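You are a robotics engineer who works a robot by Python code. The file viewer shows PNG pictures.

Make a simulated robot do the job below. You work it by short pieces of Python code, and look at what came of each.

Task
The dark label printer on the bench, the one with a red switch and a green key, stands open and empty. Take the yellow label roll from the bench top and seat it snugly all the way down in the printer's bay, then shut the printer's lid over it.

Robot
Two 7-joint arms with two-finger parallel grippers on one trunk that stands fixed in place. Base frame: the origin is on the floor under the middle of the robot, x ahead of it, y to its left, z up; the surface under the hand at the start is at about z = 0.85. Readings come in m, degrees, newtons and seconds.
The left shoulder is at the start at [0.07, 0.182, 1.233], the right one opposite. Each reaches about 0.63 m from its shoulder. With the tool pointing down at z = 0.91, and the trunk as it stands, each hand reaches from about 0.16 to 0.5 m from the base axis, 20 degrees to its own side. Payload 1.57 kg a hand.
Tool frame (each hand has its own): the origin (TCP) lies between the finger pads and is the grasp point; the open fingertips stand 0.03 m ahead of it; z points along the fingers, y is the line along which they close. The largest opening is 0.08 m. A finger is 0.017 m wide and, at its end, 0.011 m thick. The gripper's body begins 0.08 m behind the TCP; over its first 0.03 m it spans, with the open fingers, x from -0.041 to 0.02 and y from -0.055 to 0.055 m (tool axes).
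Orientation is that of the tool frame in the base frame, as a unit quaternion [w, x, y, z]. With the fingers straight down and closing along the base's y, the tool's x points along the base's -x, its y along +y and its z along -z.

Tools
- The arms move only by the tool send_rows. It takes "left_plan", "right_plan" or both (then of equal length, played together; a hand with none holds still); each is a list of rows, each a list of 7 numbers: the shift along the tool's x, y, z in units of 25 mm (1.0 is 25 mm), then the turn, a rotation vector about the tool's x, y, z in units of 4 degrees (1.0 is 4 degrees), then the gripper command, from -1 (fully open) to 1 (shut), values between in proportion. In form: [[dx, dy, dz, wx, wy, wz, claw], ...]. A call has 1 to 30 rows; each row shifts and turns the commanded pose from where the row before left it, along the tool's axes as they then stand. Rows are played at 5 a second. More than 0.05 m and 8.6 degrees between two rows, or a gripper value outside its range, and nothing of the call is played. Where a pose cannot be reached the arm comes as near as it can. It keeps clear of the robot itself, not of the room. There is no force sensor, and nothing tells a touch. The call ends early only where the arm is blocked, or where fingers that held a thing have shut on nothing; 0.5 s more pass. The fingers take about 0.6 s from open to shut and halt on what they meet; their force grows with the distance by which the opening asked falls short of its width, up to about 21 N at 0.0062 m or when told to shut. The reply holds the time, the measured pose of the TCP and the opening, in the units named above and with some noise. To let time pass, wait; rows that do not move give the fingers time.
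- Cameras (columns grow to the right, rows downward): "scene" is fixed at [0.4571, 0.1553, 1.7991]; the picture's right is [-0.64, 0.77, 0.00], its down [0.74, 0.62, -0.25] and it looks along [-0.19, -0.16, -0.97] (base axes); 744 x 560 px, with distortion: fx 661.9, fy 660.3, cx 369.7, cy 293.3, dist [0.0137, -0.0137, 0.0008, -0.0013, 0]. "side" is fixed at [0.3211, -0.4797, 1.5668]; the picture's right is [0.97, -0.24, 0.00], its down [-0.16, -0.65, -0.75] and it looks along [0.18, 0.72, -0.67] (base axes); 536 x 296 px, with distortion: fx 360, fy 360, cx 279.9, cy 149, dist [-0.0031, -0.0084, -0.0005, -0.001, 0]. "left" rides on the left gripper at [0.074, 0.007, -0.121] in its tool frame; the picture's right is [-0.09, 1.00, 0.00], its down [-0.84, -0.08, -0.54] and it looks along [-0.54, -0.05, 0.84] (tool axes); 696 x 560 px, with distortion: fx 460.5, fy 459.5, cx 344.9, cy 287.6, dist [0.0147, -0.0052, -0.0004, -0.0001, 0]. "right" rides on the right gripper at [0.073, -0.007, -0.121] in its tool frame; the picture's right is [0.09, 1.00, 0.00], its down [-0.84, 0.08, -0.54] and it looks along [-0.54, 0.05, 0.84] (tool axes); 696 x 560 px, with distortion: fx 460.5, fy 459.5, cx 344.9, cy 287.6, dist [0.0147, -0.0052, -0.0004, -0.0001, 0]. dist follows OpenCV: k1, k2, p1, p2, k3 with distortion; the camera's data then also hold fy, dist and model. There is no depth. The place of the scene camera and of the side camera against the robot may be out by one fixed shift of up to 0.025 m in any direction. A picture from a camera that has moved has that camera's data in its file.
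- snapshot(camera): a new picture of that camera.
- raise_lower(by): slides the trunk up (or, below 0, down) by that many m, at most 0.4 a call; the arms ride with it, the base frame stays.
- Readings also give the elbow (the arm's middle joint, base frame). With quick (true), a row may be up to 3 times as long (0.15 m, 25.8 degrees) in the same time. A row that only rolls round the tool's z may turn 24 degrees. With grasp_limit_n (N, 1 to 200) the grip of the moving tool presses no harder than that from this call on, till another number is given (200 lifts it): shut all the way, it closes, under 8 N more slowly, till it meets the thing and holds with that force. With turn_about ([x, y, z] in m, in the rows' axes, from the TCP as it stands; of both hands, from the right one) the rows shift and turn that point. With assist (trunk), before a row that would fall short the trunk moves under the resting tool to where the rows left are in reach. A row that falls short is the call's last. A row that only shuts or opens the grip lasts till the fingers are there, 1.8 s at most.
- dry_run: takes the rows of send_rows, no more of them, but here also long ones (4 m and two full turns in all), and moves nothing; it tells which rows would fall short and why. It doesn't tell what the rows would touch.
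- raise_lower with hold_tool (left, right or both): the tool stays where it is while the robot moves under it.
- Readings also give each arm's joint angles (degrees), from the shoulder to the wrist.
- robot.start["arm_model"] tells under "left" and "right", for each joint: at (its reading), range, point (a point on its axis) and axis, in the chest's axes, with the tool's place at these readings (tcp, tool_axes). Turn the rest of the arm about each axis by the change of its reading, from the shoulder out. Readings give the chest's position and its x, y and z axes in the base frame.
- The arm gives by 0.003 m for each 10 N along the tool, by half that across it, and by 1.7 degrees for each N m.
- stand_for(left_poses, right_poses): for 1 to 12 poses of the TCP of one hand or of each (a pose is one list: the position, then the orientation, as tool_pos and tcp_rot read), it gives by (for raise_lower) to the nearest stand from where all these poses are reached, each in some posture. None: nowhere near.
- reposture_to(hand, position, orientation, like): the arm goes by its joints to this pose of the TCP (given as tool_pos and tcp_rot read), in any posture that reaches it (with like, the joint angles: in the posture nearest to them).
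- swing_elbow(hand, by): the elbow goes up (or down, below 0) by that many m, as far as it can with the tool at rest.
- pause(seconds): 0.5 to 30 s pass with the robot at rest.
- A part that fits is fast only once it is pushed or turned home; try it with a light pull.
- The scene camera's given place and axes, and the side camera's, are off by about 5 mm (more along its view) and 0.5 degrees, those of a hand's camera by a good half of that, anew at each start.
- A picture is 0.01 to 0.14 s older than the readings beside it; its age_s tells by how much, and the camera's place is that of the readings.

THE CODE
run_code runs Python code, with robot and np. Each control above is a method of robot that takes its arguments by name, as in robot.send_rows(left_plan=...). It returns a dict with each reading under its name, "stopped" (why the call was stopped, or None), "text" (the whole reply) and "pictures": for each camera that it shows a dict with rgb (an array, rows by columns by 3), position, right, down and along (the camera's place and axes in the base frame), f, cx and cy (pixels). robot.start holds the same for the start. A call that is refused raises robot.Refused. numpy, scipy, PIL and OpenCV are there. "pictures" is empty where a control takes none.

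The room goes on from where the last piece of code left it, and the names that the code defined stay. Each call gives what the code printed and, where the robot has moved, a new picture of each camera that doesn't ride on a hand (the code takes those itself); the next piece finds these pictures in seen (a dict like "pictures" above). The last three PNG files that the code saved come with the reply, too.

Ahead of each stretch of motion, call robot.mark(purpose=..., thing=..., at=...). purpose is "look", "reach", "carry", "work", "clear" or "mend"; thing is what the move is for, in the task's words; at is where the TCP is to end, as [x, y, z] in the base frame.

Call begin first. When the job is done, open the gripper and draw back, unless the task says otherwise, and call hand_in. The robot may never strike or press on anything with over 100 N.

Request:
begin()

```text
The code runs in /workdir/runs/start0.
clock: 0.0
left_tool_pos: [0.3614, 0.2515, 1.1663]
left_tcp_rot: [0.001, 0.001, 1.0, 0.0]
left_width: 0.0801
left_joint angles: [-34.3, 133.0, 45.4, 89.6, 124.2, -92.1, 28.7]
left_elbow: [0.1739, 0.3297, 1.3556]
right_tool_pos: [0.3266, -0.044, 1.2333]
right_tcp_rot: [-0.002, 0.0, 1.0, -0.001]
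right_width: 0.0805
right_joint angles: [127.7, 14.4, -86.8, 77.3, -55.7, 108.7, -110.2]
right_elbow: [0.2433, -0.217, 1.3648]
trunk travel left (down, up): [-0.87, 0.07]
chest position: [0.0029, 0.0009, 1.2324]
chest axes: [[1.0, -0.0002, -0.0026], [0.0002, 1.0, -0.001], [0.0026, 0.001, 1.0]]
at 0 s; pictures: scene, side
```

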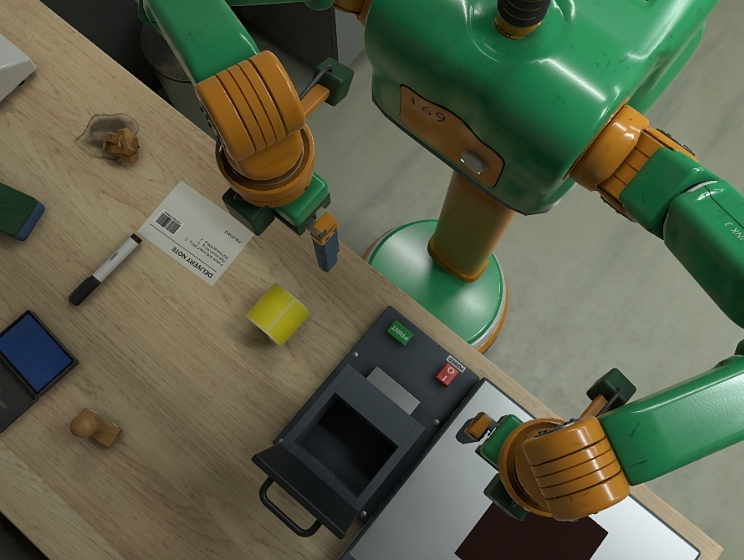

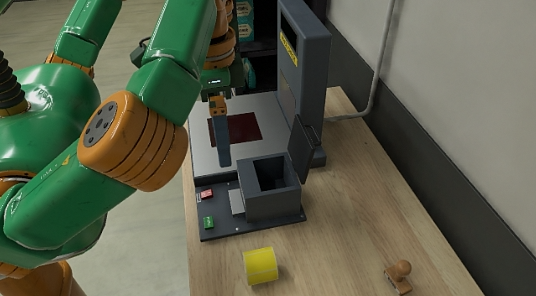

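```python
import cv2, json
from PIL import Image
print(robot.start.keys())
print(robot.start['text'])
print(robot.start['arm_model'])
P={}
for c in ['scene','side','left','right']:
    r=robot.snapshot(camera=c)
    P[c]=r['pictures'][c]
    print(c,{k:v for k,v in P[c].items() if k!='rgb'})
def save(im,name,box=None,s=1):
    im=Image.fromarray(np.asarray(im).astype(np.uint8))
    if box: im=im.crop(box)
    if s!=1: im=im.resize((int(im.width*s),int(im.height*s)),Image.BICUBIC)
    im.save(name)
save(P['scene']['rgb'],'a.png',(220,260,520,560),3.5)
save(P['left']['rgb'],'l.png')
save(P['right']['rgb'],'r.png')
```

```text
dict_keys(['stopped', 'text', 'clock', 'left_tool_pos', 'left_tcp_rot', 'left_width', 'left_joint angles', 'left_elbow', 'right_tool_pos', 'right_tcp_rot', 'right_width', 'right_joint angles', 'right_elbow', 'trunk travel left (down, up)', 'chest position', 'chest axes', 'pictures', 'arm_model'])
clock: 0.0
left_tool_pos: [0.3614, 0.2515, 1.1663]
left_tcp_rot: [0.001, 0.001, 1.0, 0.0]
left_width: 0.0801
left_joint angles: [-34.3, 133.0, 45.4, 89.6, 124.2, -92.1, 28.7]
left_elbow: [0.1739, 0.3297, 1.3556]
right_tool_pos: [0.3266, -0.044, 1.2333]
right_tcp_rot: [-0.002, 0.0, 1.0, -0.001]
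right_width: 0.0805
right_joint angles: [127.7, 14.4, -86.8, 77.3, -55.7, 108.7, -110.2]
right_elbow: [0.2433, -0.217, 1.3648]
trunk travel left (down, up): [-0.87, 0.07]
chest position: [0.0029, 0.0009, 1.2324]
chest axes: [[1.0, -0.0002, -0.0026], [0.0002, 1.0, -0.001], [0.0026, 0.001, 1.0]]
{'left': {'at': [-34.27, 132.96, 45.37, 89.61, 124.23, -92.11, 28.72], 'range': [[-66.0, 170.0], [-23.0, 147.0], [-147.0, 147.0], [2.0, 144.0], [-164.0, 164.0], [-115.0, 115.0], [-172.0, 172.0]], 'point': [[0.0668, 0.1285, 0.0001], [0.0668, 0.1807, 0.0002], [0.0919, 0.2286, 0.0372], [0.1699, 0.3296, 0.1244], [0.2348, 0.315, 0.1396], [0.355, 0.2492, 0.1452], [0.3552, 0.2493, 0.0902]], 'axis': [[0.0, -1.0, -0.001], [0.8279, 0.0006, -0.5609], [-0.3823, -0.7312, -0.565], [0.3008, 0.4797, -0.8243], [-0.8763, 0.4801, -0.0404], [-0.4804, -0.8771, -0.0033], [-0.0046, -0.0013, 1.0]], 'slides': [False, False, False, False, False, False, False], 'tcp': [0.3559, 0.2495, -0.0648], 'tool_axes': [[-1.0, -0.0003, -0.0046], [-0.0003, 1.0, 0.0013], [0.0046, 0.0013, -1.0]]}, 'right': {'at': [127.7, 14.35, -86.83, 77.25, -55.71, 108.69, -110.22], 'range': [[-66.0, 170.0], [-23.0, 147.0], [-147.0, 147.0], [2.0, 144.0], [-164.0, 164.0], [-115.0, 115.0], [-172.0, 172.0]], 'point': [[0.0668, -0.1311, -0.0002], [0.0668, -0.1833, -0.0002], [0.1169, -0.1996, 0.0387], [0.2375, -0.216, 0.134], [0.2745, -0.1688, 0.1668], [0.3192, -0.0471, 0.211], [0.3194, -0.047, 0.156]], 'axis': [[0.0, -1.0, -0.001], [0.6136, 0.0008, -0.7896], [0.765, -0.2485, 0.5942], [-0.6235, -0.0544, 0.7799], [0.3264, 0.8884, 0.3228], [-0.9382, 0.346, -0.0036], [0.0042, 0.0011, -1.0]], 'slides': [False, False, False, False, False, False, False], 'tcp': [0.3201, -0.0468, 0.001], 'tool_axes': [[-1.0, 0.0004, -0.0042], [0.0004, 1.0, 0.0011],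 [0.0042, 0.0011, -1.0]]}}
scene {'position': array([0.4571, 0.1553, 1.7991]), 'right': array([-0.6419,  0.7668,  0.    ]), 'down': array([ 0.742 ,  0.6212, -0.2523]), 'along': array([-0.1934, -0.1619, -0.9677]), 'f': 661.9, 'cx': 369.7, 'cy': 293.3, 'fy': 660.3, 'dist': array([ 0.0137, -0.0137,  0.0008, -0.0013,  0.    ]), 'model': 'radial', 'age_s': 0.033}
side {'position': array([ 0.3211, -0.4797,  1.5668]), 'right': array([ 0.9706, -0.2407,  0.    ]), 'down': array([-0.1603, -0.6462, -0.7461]), 'along': array([ 0.1796,  0.7242, -0.6658]), 'f': 360.0, 'cx': 279.9, 'cy': 149.0, 'fy': 360.0, 'dist': array([-0.0031, -0.0084, -0.0005, -0.001 ,  0.    ]), 'model': 'radial', 'age_s': 0.045}
left {'position': array([0.2883, 0.2602, 1.2868]), 'right': array([ 9.250e-02,  9.958e-01, -2.000e-04]), 'down': array([ 0.8369, -0.0777,  0.5418]), 'along': array([ 0.5395, -0.0503, -0.8405]), 'f': 460.5, 'cx': 344.9, 'cy': 287.6, 'fy': 459.5, 'dist': array([ 0.0147, -0.0052, -0.0004, -0.0001,  0.    ]), 'model': 'radial', 'age_s': 0.029}
right {'position': array([ 0.2528, -0.0495,  1.354 ]), 'right': array([-9.080e-02,  9.959e-01,  9.000e-04]), 'down': array([0.8373, 0.0759, 0.5415]), 'along': array([ 0.5392,  0.05  , -0.8406]), 'f': 460.5, 'cx': 344.9, 'cy': 287.6, 'fy': 459.5, 'dist': array([ 0.0147, -0.0052, -0.0004, -0.0001,  0.    ]), 'model': 'radial', 'age_s': 0.024}
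at 0 s; pictures: a.png, l.png, r.png
```

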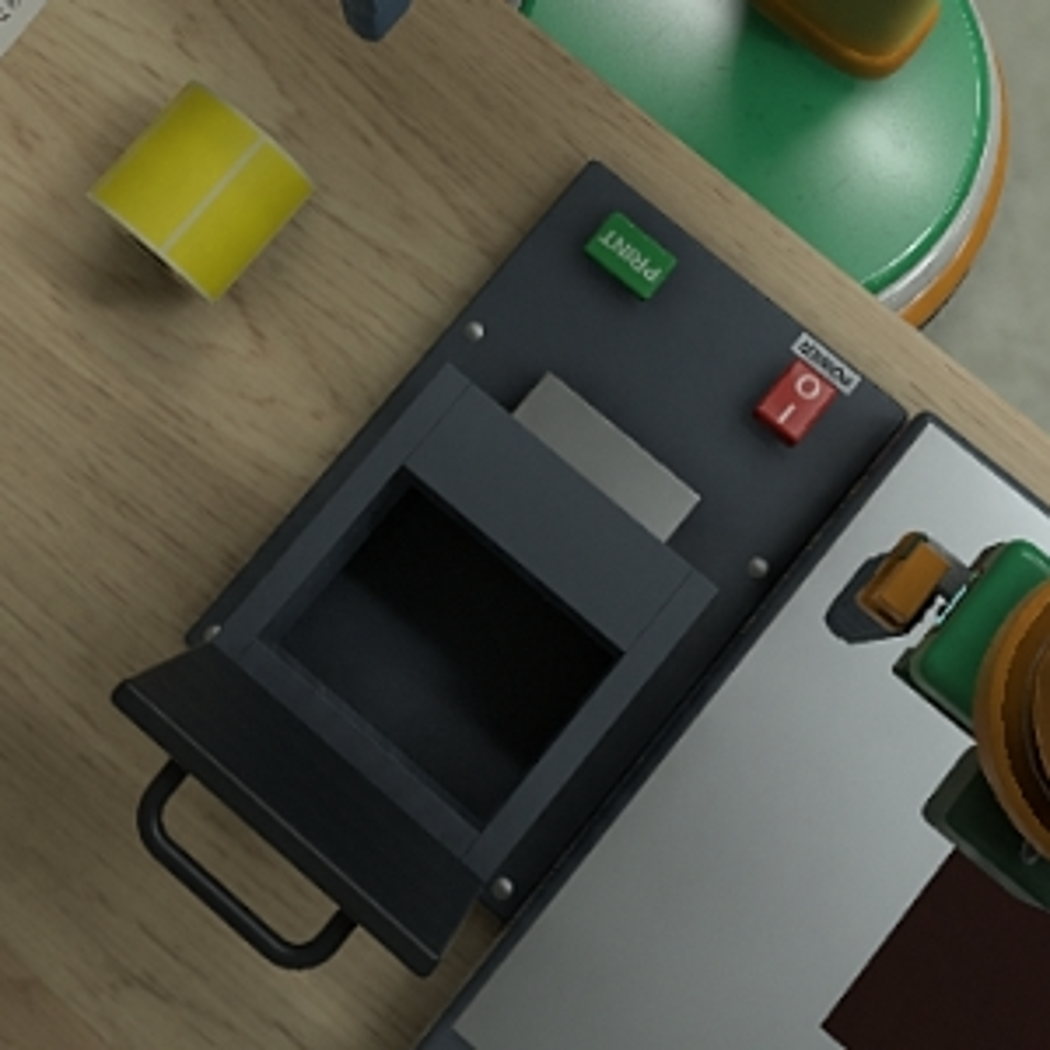

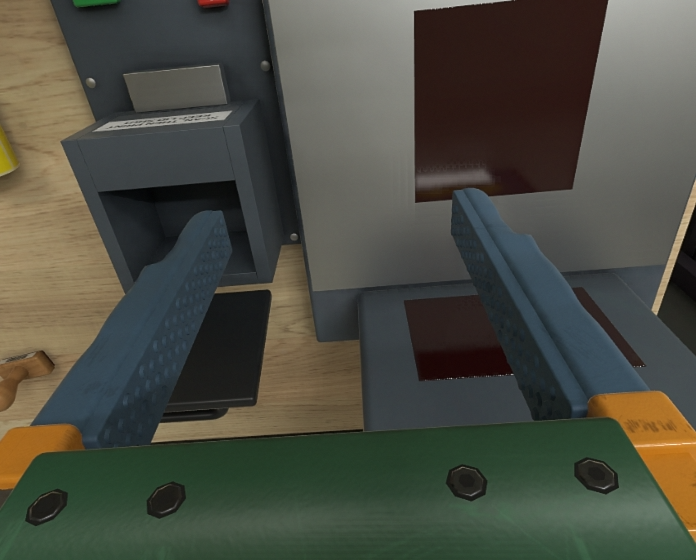

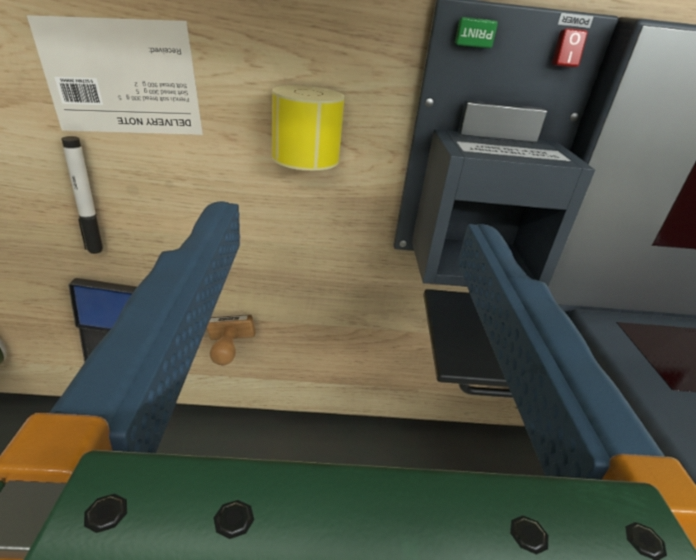

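```python
def gam(im,g=0.55): return (255*(np.asarray(im)/255.)**g)
save(gam(P['side']['rgb'],0.7),'a.png',(180,100,350,296),6)
save(gam(P['right']['rgb'],0.7),'b.png',(380,0,640,410),3)
save(P['right']['rgb'],'c.png',(250,70,370,190),8)
```

```text
at 0 s; pictures: a.png, b.png, c.png
```

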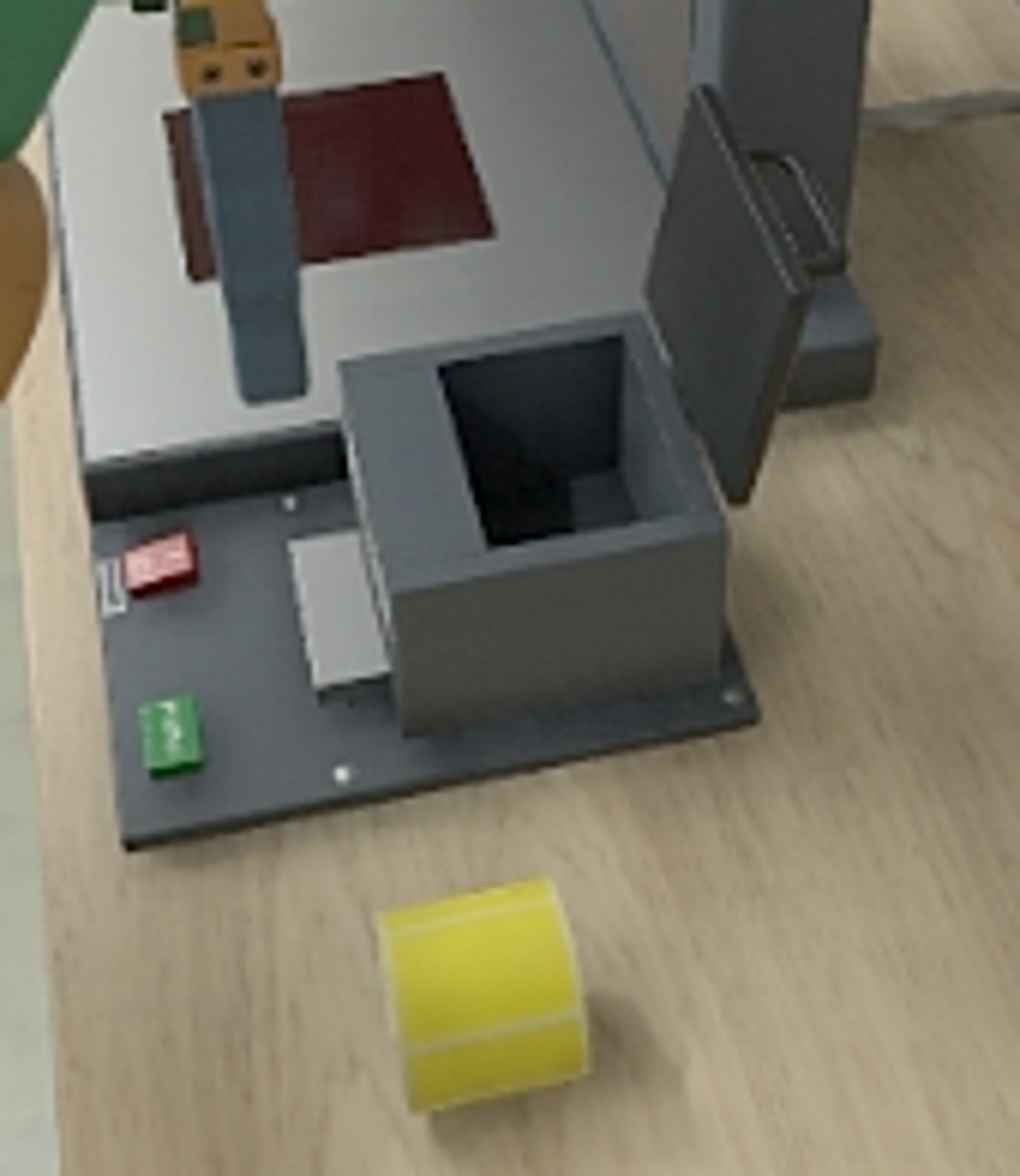

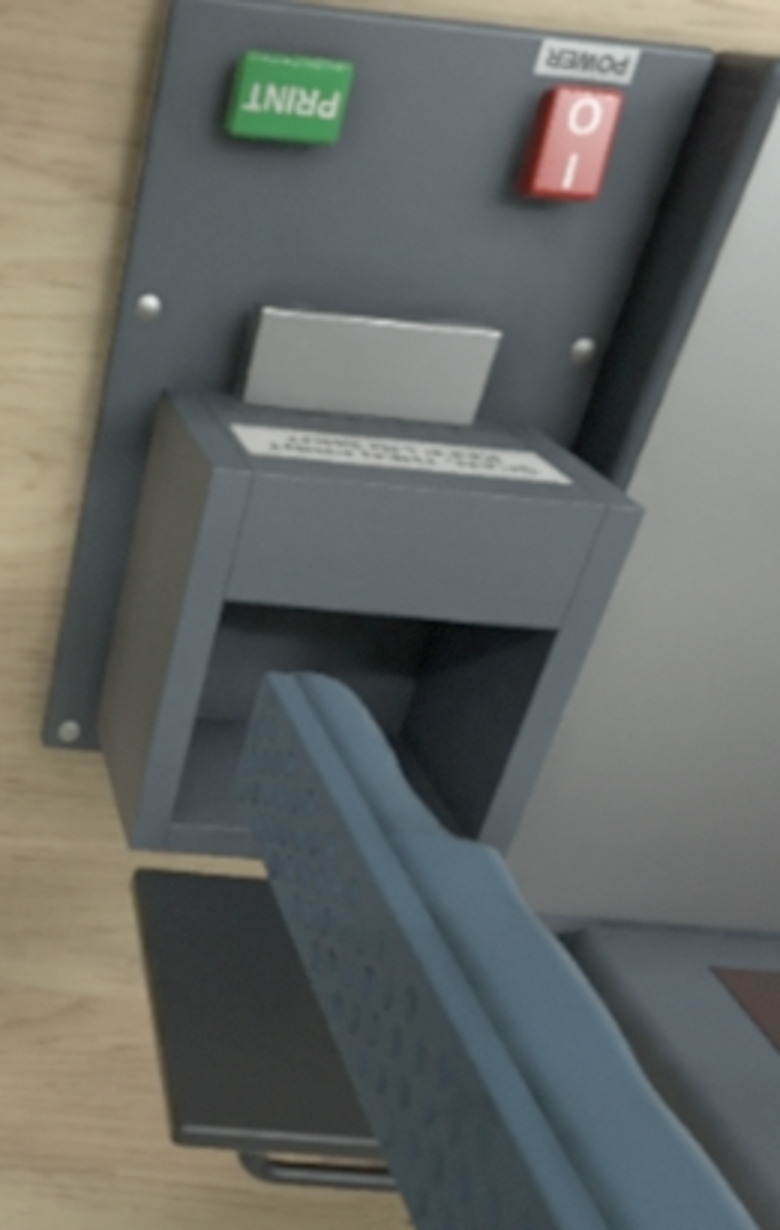

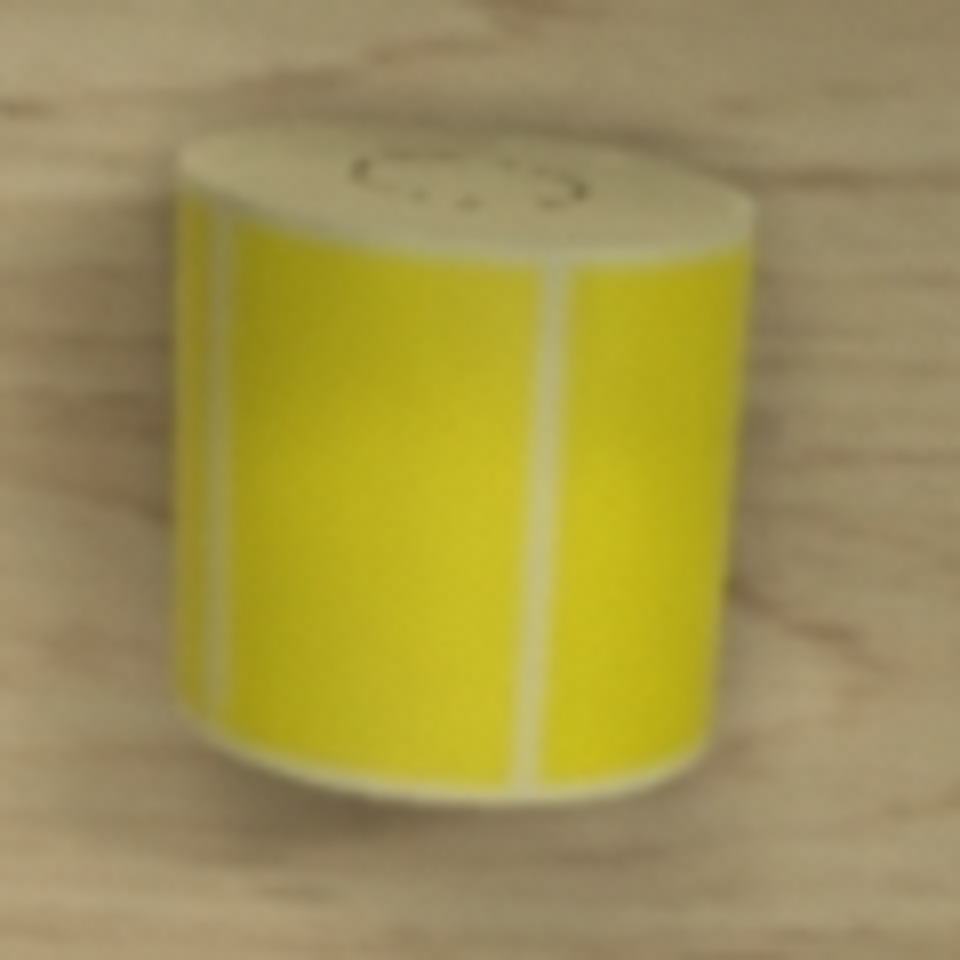

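```python
def Kd(p): return np.array([[p['f'],0,p['cx']],[0,p['fy'],p['cy']],[0,0,1.]]),np.array(p['dist'],float)
def Rc(p): return np.array([p['right'],p['down'],p['along']],float)
def ray(p,uv):
    K,d=Kd(p); n=cv2.undistortPoints(np.array([[uv]],float),K,d)[0,0]
    v=Rc(p).T@np.array([n[0],n[1],1.]); return np.array(p['position'],float),v/np.linalg.norm(v)
def proj(p,X):
    X=np.atleast_2d(np.array(X,float)); K,d=Kd(p)
    Xc=(X-np.array(p['position']))@Rc(p).T
    return cv2.projectPoints(Xc,np.zeros(3),np.zeros(3),K,d)[0][:,0]
def onz(p,uv,z):
    o,v=ray(p,uv); return o+v*(z-o[2])/v[2]
def tri(obs):
    A=np.zeros((3,3));b=np.zeros(3)
    for p,uv in obs:
        o,v=ray(p,uv);M=np.eye(3)-np.outer(v,v);A+=M;b+=M@o
    X=np.linalg.solve(A,b)
    return X,[np.round(proj(p,X)[0]-np.array(uv),1) for p,uv in obs]
def zoom(im,name,box,s,g=1,step=10):
    a=gam(im,g).astype(np.uint8)
    im=Image.fromarray(a).crop(box); im=im.resize((int(im.width*s),int(im.height*s)),Image.BICUBIC)
    a=np.array(im)
    for u in range((box[0]//step+1)*step,box[2],step):
        x=int((u-box[0]+.5)*s); cv2.line(a,(x,0),(x,8),(255,255,0),1)
        if u%(2*step)==0: cv2.putText(a,str(u),(x-12,20),0,0.4,(255,255,0),1)
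    for v in range((box[1]//step+1)*step,box[3],step):
        y=int((v-box[1]+.5)*s); cv2.line(a,(0,y),(8,y),(255,255,0),1)
        if v%(2*step)==0: cv2.putText(a,str(v),(10,y+4),0,0.4,(255,255,0),1)
    Image.fromarray(a).save(name)
# average several pictures to lower grain
def avg(cam,n=6):
    ps=[robot.snapshot(camera=cam)['pictures'][cam] for _ in range(n)]
    p=dict(ps[-1]); p['rgb']=np.mean([q['rgb'] for q in ps],0)
    for k in ['position','right','down','along']: p[k]=np.mean([q[k] for q in ps],0)
    return p
for c in P: P[c]=avg(c)
zoom(P['scene']['rgb'],'a.png',(240,350,440,550),6,0.5)
zoom(P['left']['rgb'],'b.png',(40,40,320,430),3,0.6)
zoom(P['side']['rgb'],'c.png',(225,105,335,235),9,0.6)
```

```text
at 0 s; pictures: a.png, b.png, c.png
```

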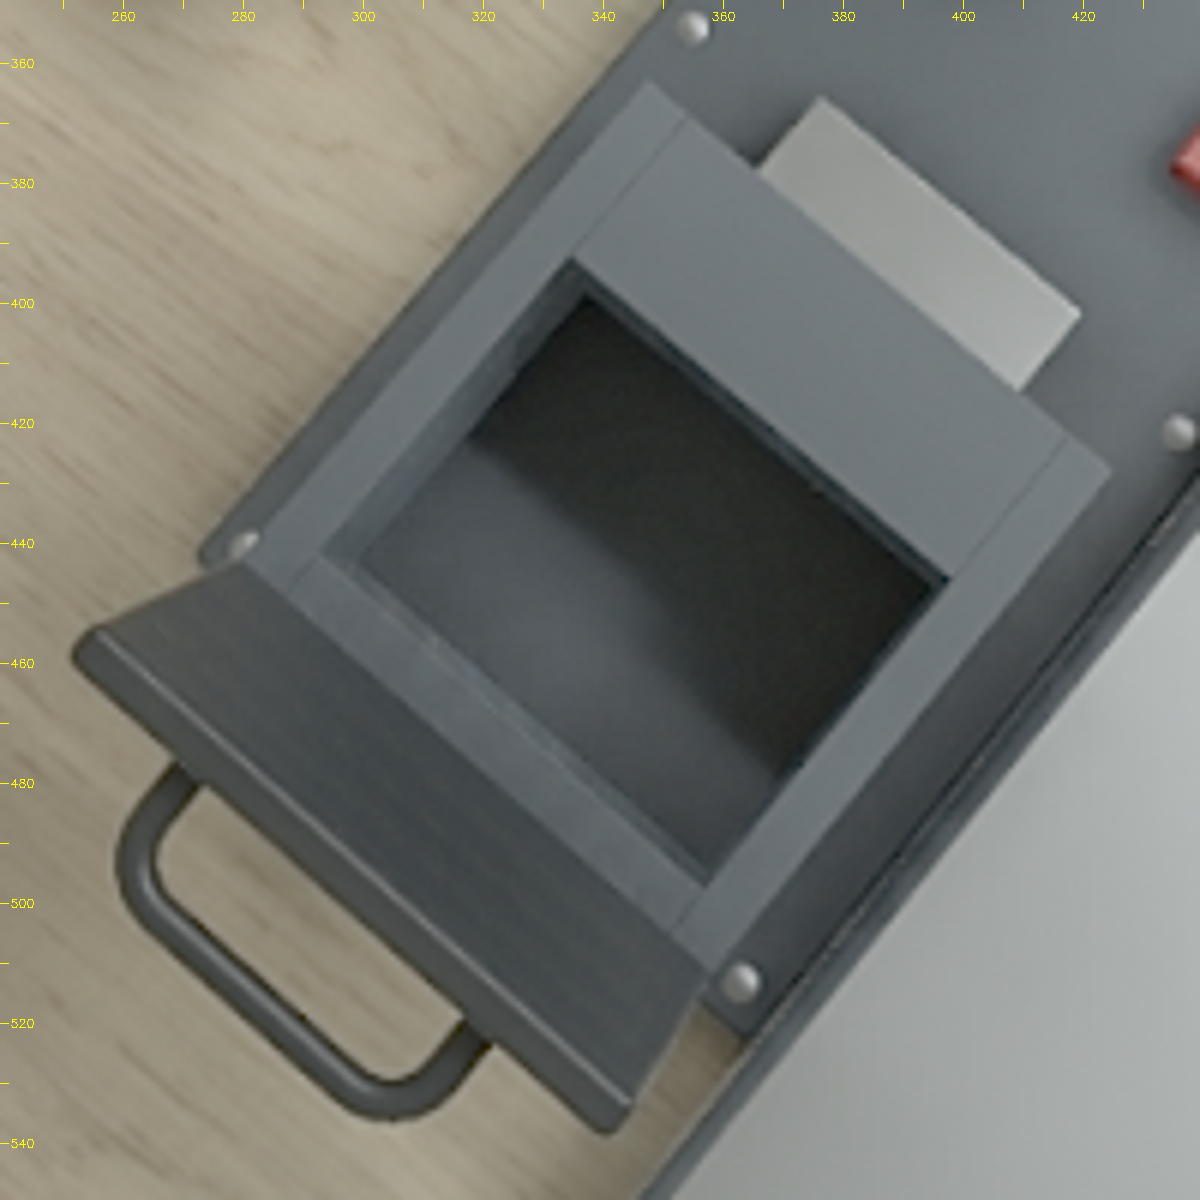

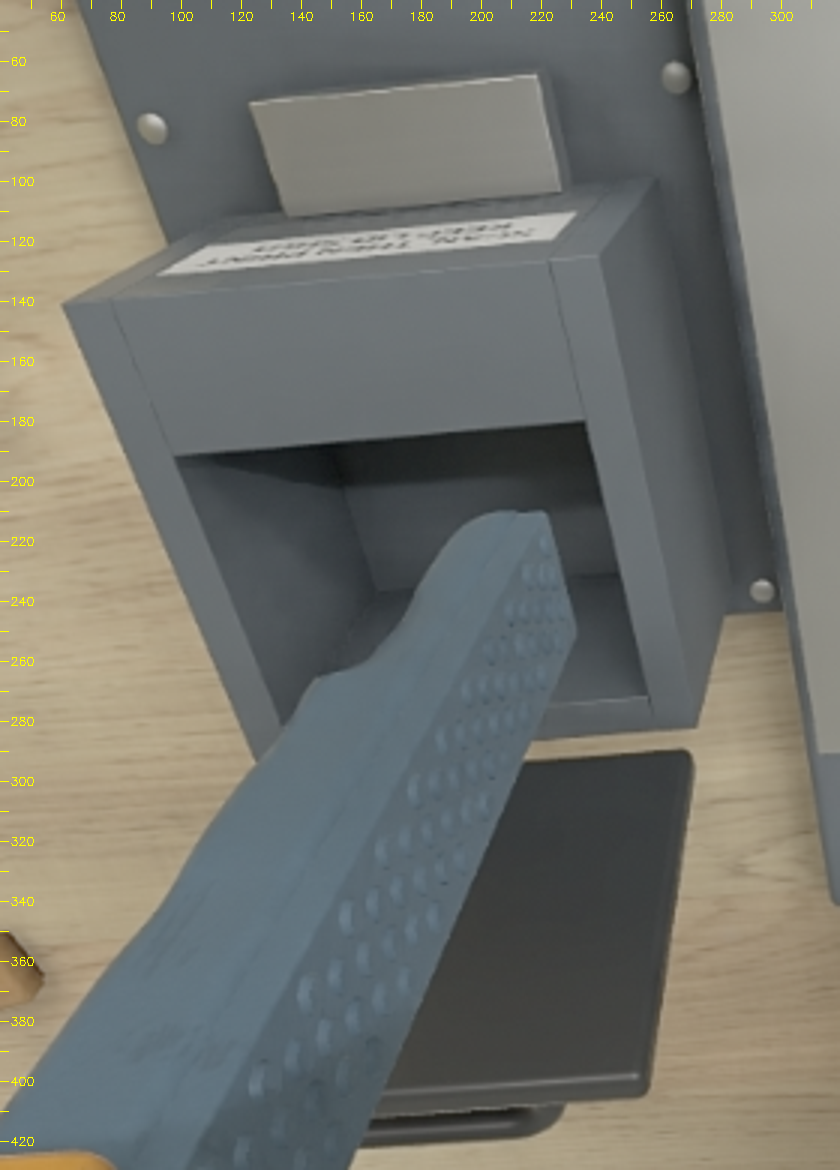

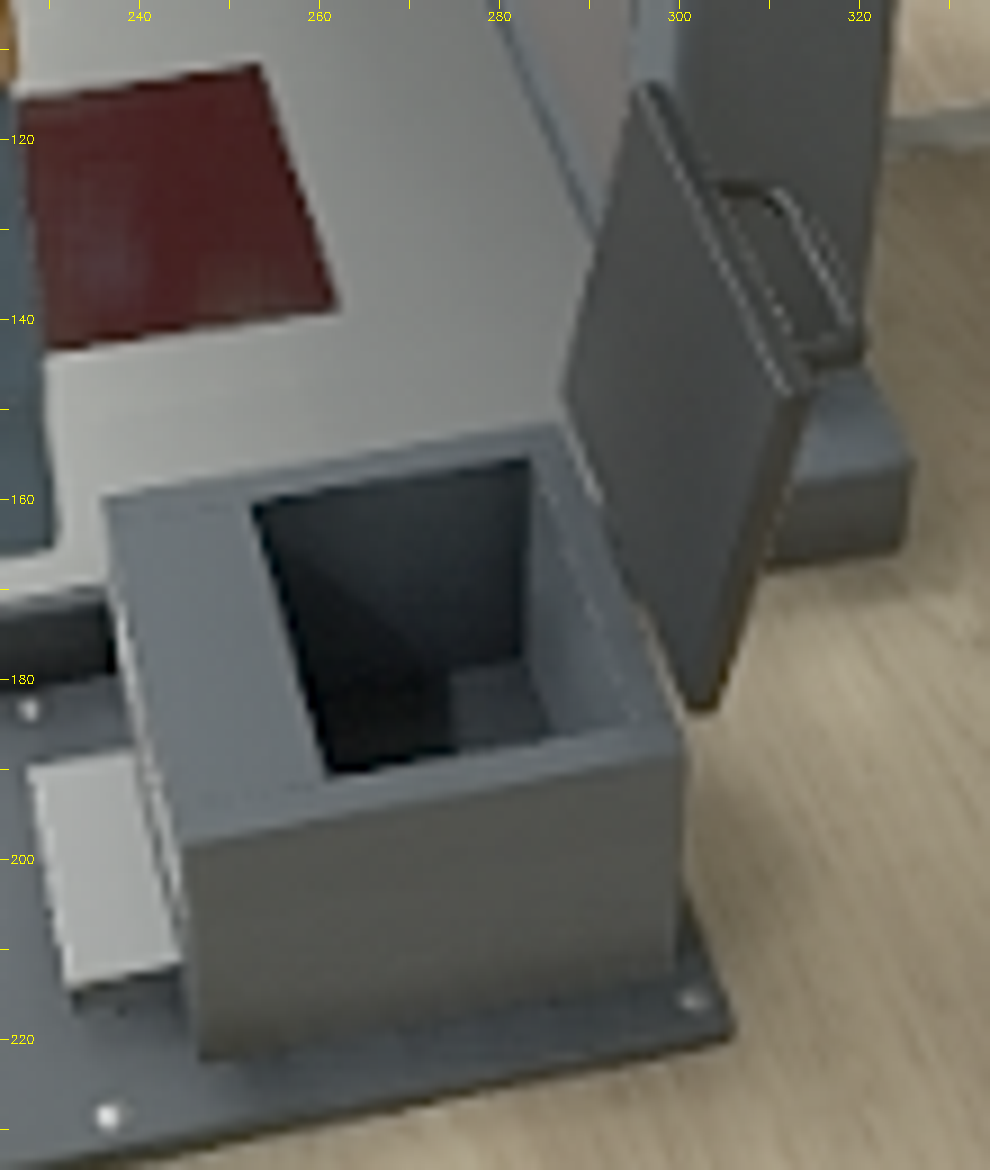

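```python
from scipy.optimize import least_squares
from scipy.spatial.transform import Rotation as Ro
def zz(box,s,d): return {k:(box[0]+v[0]/s-.5,box[1]+v[1]/s-.5) for k,v in d.items()}
O={}
O['scene']=zz((240,350),6,dict(oFR=(648,80),oFL=(1112,470),iFR=(572,257),iFL=(951,579),iBL=(706,886),iBR=(320,556),sFR=(693,27),sFL=(1178,432),sBR=(245,545),sBL=(741,983),tR=(821,96),tL=(1081,313)))
O['left']=zz((40,40),3,dict(oFR=(62,304),oFL=(598,256),iFR=(175,457),iFL=(585,420),iBL=(649,697),oBL=(697,727),sFR=(152,128),sFL=(676,77),sBL=(762,590),tR=(250,102),tL=(538,73)))
O['right']=zz((380,0),3,dict(oFR=(215,467),oFL=(643,510),iFR=(224,600),iFL=(558,630),iBR=(172,822),oBR=(132,849),sFR=(148,305),sFL=(582,350),sBR=(68,731),tR=(262,308),tL=(501,331)))
O['side']=zz((225,105),9,dict(oFL=(103,497),oFR=(187,848),oBR=(683,752),oBL=(560,423),iFL=(250,503),iBL=(530,458),iFR=(328,775),iBR=(635,722),sFL=(29,709),sFR=(108,1116),sBR=(692,998),tL=(28,768),tR=(70,988)))
def adj(p,d):
    q=dict(p); R=Ro.from_rotvec(d[3:]).as_matrix()
    q['position']=np.array(p['position'])+d[:3]
    for k in ['right','down','along']: q[k]=R@np.array(p[k])
    return q
names=sorted({k for o in O.values() for k in o}); cams=list(O)
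X0=np.array([tri([(P[c],O[c][n]) for c in cams if n in O[c]])[0] for n in names])
sig={'scene':(0.015,0.5),'side':(0.015,0.5),'left':(0.003,0.3),'right':(0.003,0.3)}
def res(x):
    r=[];X=x[24:].reshape(-1,3)
    for i,c in enumerate(cams):
        d=x[6*i:6*i+6];q=adj(P[c],d)
        r+=list(d[:3]/sig[c][0])+list(d[3:]/np.radians(sig[c][1]))
        for n,uv in O[c].items(): r+=list((proj(q,X[names.index(n)])[0]-uv)/0.4)
    return np.array(r)
s=least_squares(res,np.r_[np.zeros(24),X0.ravel()],x_scale=0.01)
print(s.cost)
Q={c:adj(P[c],s.x[6*i:6*i+6]) for i,c in enumerate(cams)}
for i,c in enumerate(cams): print(c,np.round(s.x[6*i:6*i+3],4),np.round(np.degrees(s.x[6*i+3:6*i+6]),2))
XX=dict(zip(names,s.x[24:].reshape(-1,3)))
for n in names: print(n,np.round(XX[n],4))
zoom(P['scene']['rgb'],'a.png',(235,272,325,362),10,0.8)
zoom(P['side']['rgb'],'c.png',(235,238,295,296),15,0.8)
zoom(P['right']['rgb'],'b.png',(400,260,540,410),7,0.6)
```

```text
13.941099504106198
scene [-0.0092 -0.0036  0.0034] [ 0.31  0.44 -0.14]
left [0.003  0.0004 0.0009] [0.02 0.16 0.  ]
right [-0.002  -0.0006 -0.0012] [-0.06 -0.06  0.29]
side [-0.016   0.0089  0.0053] [-0.31 -0.45 -0.13]
iBL [0.4799 0.1683 0.9565]
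iBR [0.4805 0.0648 0.9557]
iFL [0.4004 0.1682 0.9562]
iFR [0.4004 0.0643 0.9568]
oBL [0.4914 0.1797 0.956 ]
oBR [0.4911 0.0531 0.9567]
oFL [0.3619 0.1798 0.9558]
oFR [0.3613 0.0523 0.9563]
sBL [0.4939 0.1894 0.8656]
sBR [0.4932 0.0408 0.8688]
sFL [0.3359 0.1898 0.8663]
sFR [0.3355 0.0417 0.8668]
tL [0.3305 0.1554 0.8786]
tR [0.3306 0.0764 0.8784]
at 0 s; pictures: a.png, c.png, b.png
```

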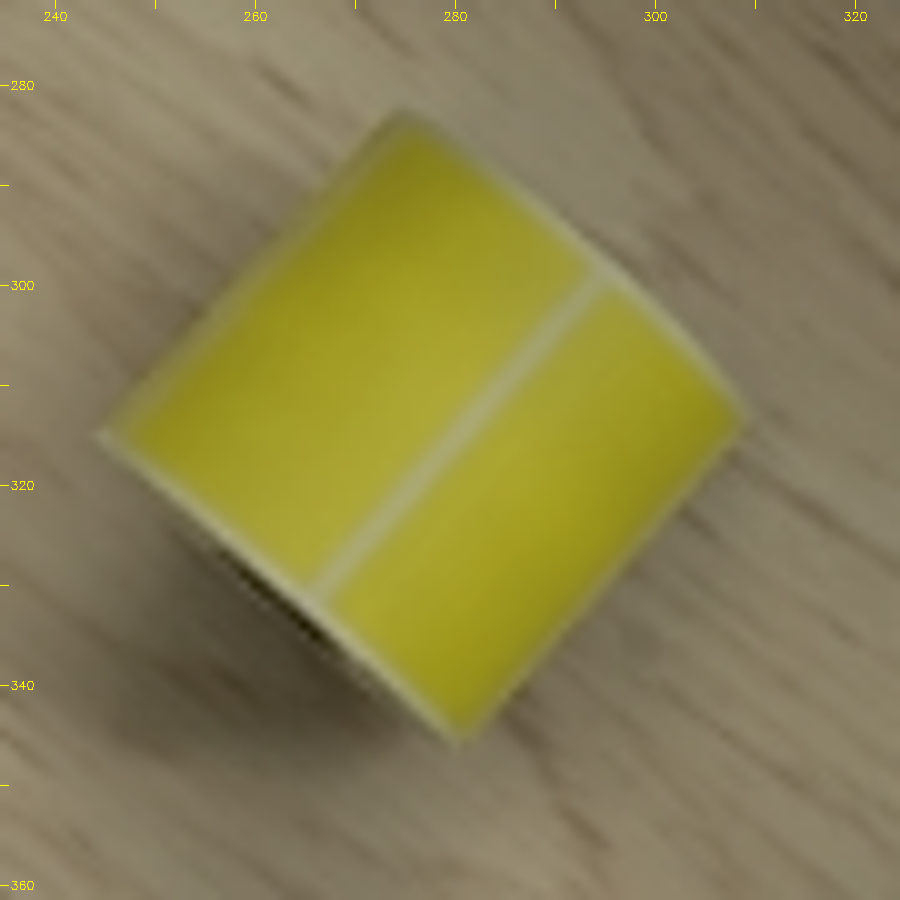

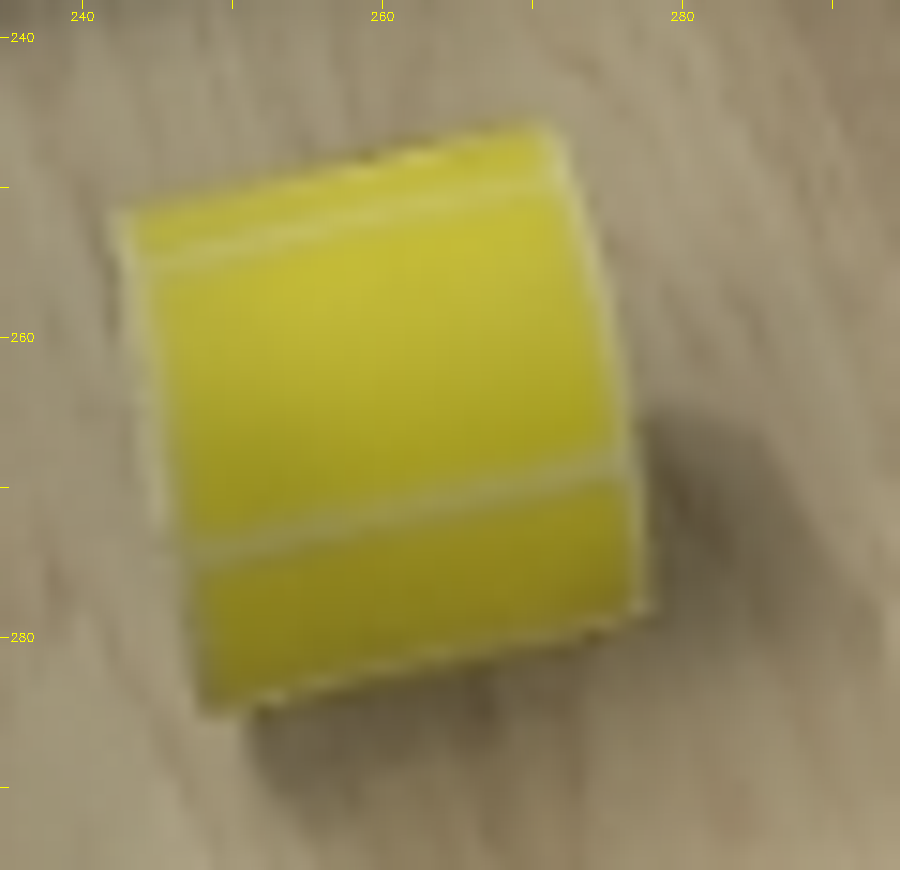

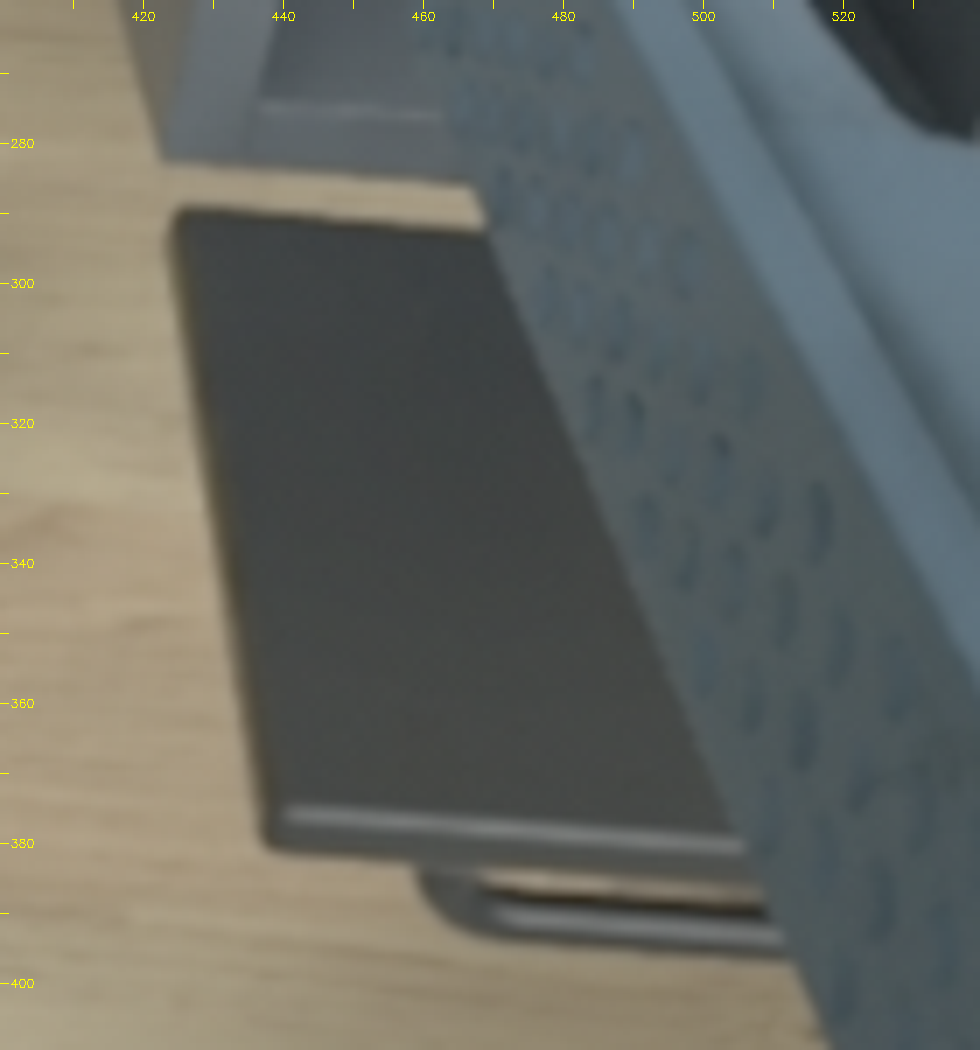

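```python
def z1(box,s,v): return (box[0]+v[0]/s-.5,box[1]+v[1]/s-.5)
S,D,L,Rr=Q['scene'],Q['side'],Q['left'],Q['right']
# stripe ends
print('stripe F',tri([(S,z1((235,272),10,(612,268))),(D,z1((235,238),15,(118,272))),(Rr,z1((250,70),8,(558,245)))]))
print('stripe B',tri([(S,z1((235,272),10,(305,612))),(D,z1((235,238),15,(575,178))),(Rr,z1((250,70),8,(523,805)))]))
print('stripe2 F',tri([(D,z1((235,238),15,(168,560))),(Rr,z1((250,70),8,(225,200)))]))
print('stripe2 B',tri([(D,z1((235,238),15,(638,460))),(Rr,z1((250,70),8,(213,745)))]))
for v in [(400,103),(752,412),(460,752),(92,435)]: print(onz(S,z1((235,272),10,v),0.885))
for v in [(108,210),(555,118),(655,612),(200,720)]: print(onz(D,z1((235,238),15,v),0.885))
for v in [(178,155),(757,205),(712,745),(170,705)]: print(onz(Rr,z1((250,70),8,v),0.885))
# floor
def ony(p,uv,y):
    o,v=ray(p,uv); return o+v*(y-o[1])/v[1]
def onx(p,uv,x):
    o,v=ray(p,uv); return o+v*(x-o[0])/v[0]
print('floor',ony(L,z1((40,40),3,(378,591)),0.0645),ony(D,z1((225,105),9,(523,660)),0.168),onx(Rr,z1((380,0),3,(215,719)),0.48))
print('body base',ony(D,z1((225,105),9,(198,1060)),0.0525))
# lid
print('lid top R',tri([(S,z1((240,350),6,(97,630))),(D,z1((225,105),9,(790,395))),(Rr,z1((400,260),7,(270,815)))]))
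print('lid top L',tri([(S,z1((240,350),6,(632,1105))),(D,z1((225,105),9,(640,88))),(L,z1((40,40),3,(648,1075)))]))
print('lid bot R',tri([(D,z1((225,105),9,(688,710))),(Rr,z1((400,260),7,(175,208)))]))
print('lid bot L',tri([(D,z1((225,105),9,(562,395))),(L,z1((40,40),3,(690,750)))]))
print('lid bot R outer',ony(D,z1((225,105),9,(716,710)),0.053),'top outer',ony(D,z1((225,105),9,(815,392)),0.053))
print('handle',tri([(S,z1((240,350),6,(150,905))),(D,z1((225,105),9,(850,325))),(Rr,z1((400,260),7,(490,912)))]))
print('handle',tri([(S,z1((240,350),6,(360,1090))),(D,z1((225,105),9,(785,205))),(L,z1((40,40),3,(520,1122)))]))
print('paper', tri([(S,(213.5,286)),(Rr,(202,134.5))]), tri([(S,(135,231)),(Rr,(62,130))]))
```

```text
stripe F (array([ 0.33443937, -0.06473008,  0.9185475 ]), [array([ 0.1, -0.2]), array([ 0.3, -0. ]), array([ 0.2, -0.2])])
stripe B (array([ 0.39789165, -0.06484548,  0.91833682]), [array([-0.3,  0.1]), array([ 0.1, -0.1]), array([ 0.2, -0.5])])
stripe2 F (array([ 0.33434581, -0.1029071 ,  0.90985307]), [array([ 0.4, -0.2]), array([-0.2, -1.1])])
stripe2 B (array([ 0.39752726, -0.10336789,  0.90904489]), [array([ 0.1, -0.1]), array([-0. , -0.2])])
[ 0.33161159 -0.11238334  0.885     ]
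[ 0.33363664 -0.04358065  0.885     ]
[ 0.39672416 -0.04268172  0.885     ]
[ 0.3960423  -0.11302003  0.885     ]
[ 0.33566215 -0.03347113  0.885     ]
[ 0.40183332 -0.03386519  0.885     ]
[ 0.39753703 -0.1127076   0.885     ]
[ 0.33469833 -0.11320344  0.885     ]
[ 0.33551549 -0.11128291  0.885     ]
[ 0.33439345 -0.04283209  0.885     ]
[ 0.39952974 -0.04242664  0.885     ]
[ 0.40106937 -0.11173285  0.885     ]
floor [0.47820416 0.0645     0.87483747] [0.47893477 0.168      0.87436656] [0.48       0.09549995 0.8741086 ]
body base [0.36064022 0.0525     0.86864323]
lid top R (array([0.51112843, 0.05381661, 1.07160517]), [array([-0.4, -0.5]), array([0.2, 0.3]), array([1.5, 0.3])])
lid top L (array([0.51120688, 0.18017681, 1.06966668]), [array([0.5, 0.2]), array([ 0.2, -0.1]), array([-0.7, -0.3])])
lid bot R (array([0.4902609 , 0.05196881, 0.97191325]), [array([-0.1,  0.1]), array([0.2, 0.4])])
lid bot L (array([0.49176513, 0.17919677, 0.96724017]), [array([ 0., -0.]), array([-0., -0.])])
lid bot R outer [0.49829431 0.053      0.96918527] top outer [0.51640983 0.053      1.07287377]
handle (array([0.54089304, 0.09162137, 1.05509735]), [array([ 0.5, -1. ]), array([0.6, 0.4]), array([1.6, 0.8])])
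handle (array([0.54003577, 0.14155115, 1.05498912]), [array([ 1. , -1.1]), array([0.5, 0.1]), array([0.7, 0.7])])
paper (array([ 0.39101198, -0.18503023,  0.86094819]), [array([-0.8, -0.4]), array([ 1.3, -0.3])]) (array([ 0.4031349 , -0.33454623,  0.85468295]), [array([0.4, 0.5]), array([-1. , -0.1])])
at 0 s; pictures: none, as the robot has not moved
```

```python
def q2R(q): return Ro.from_quat([q[1],q[2],q[3],q[0]])
def R2q(R): q=R.as_quat(); return [float(q[3]),float(q[0]),float(q[1]),float(q[2])]
DOWN=q2R([0,0,1,0])
def ori(yaw=0,tilt=0): return Ro.from_euler('y',-tilt,degrees=True)*Ro.from_euler('z',yaw,degrees=True)*DOWN
def pose(p,R): return [float(v) for v in p]+R2q(R)
for yaw in (90,-90):
    print(yaw,robot.stand_for(left_poses=[pose([.366,-.078,.905],ori(yaw)),pose([.366,-.078,1.03],ori(yaw)),pose([.44,.116,1.04],ori(0)),pose([.44,.116,.928],ori(0))])['text'])
    for t in (12,16,20,25):
        R=ori(yaw,t); p=np.array([.5405,.12,1.055])-R.apply([0,0,.022])
        print('  lid',t,robot.stand_for(left_poses=[pose(p,R)])['text'])
print('right',robot.stand_for(right_poses=[pose([.44,.116,.928],ori(0))])['text'])
zoom(P['left']['rgb'],'a.png',(430,170,696,450),4,0.7)
zoom(P['right']['rgb'],'b.png',(0,180,266,480),4,0.7)
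zoom(P['side']['rgb'],'c.png',(180,0,350,200),5,0.7)
```

```text
90 by: None
  lid 12 by: None
  lid 16 by: None
  lid 20 by: 0.0
  lid 25 by: 0.0
-90 by: None
  lid 12 by: None
  lid 16 by: None
  lid 20 by: 0.0
  lid 25 by: 0.0
right by: None
at 0 s; pictures: scene, side, a.png, b.png, c.png
```

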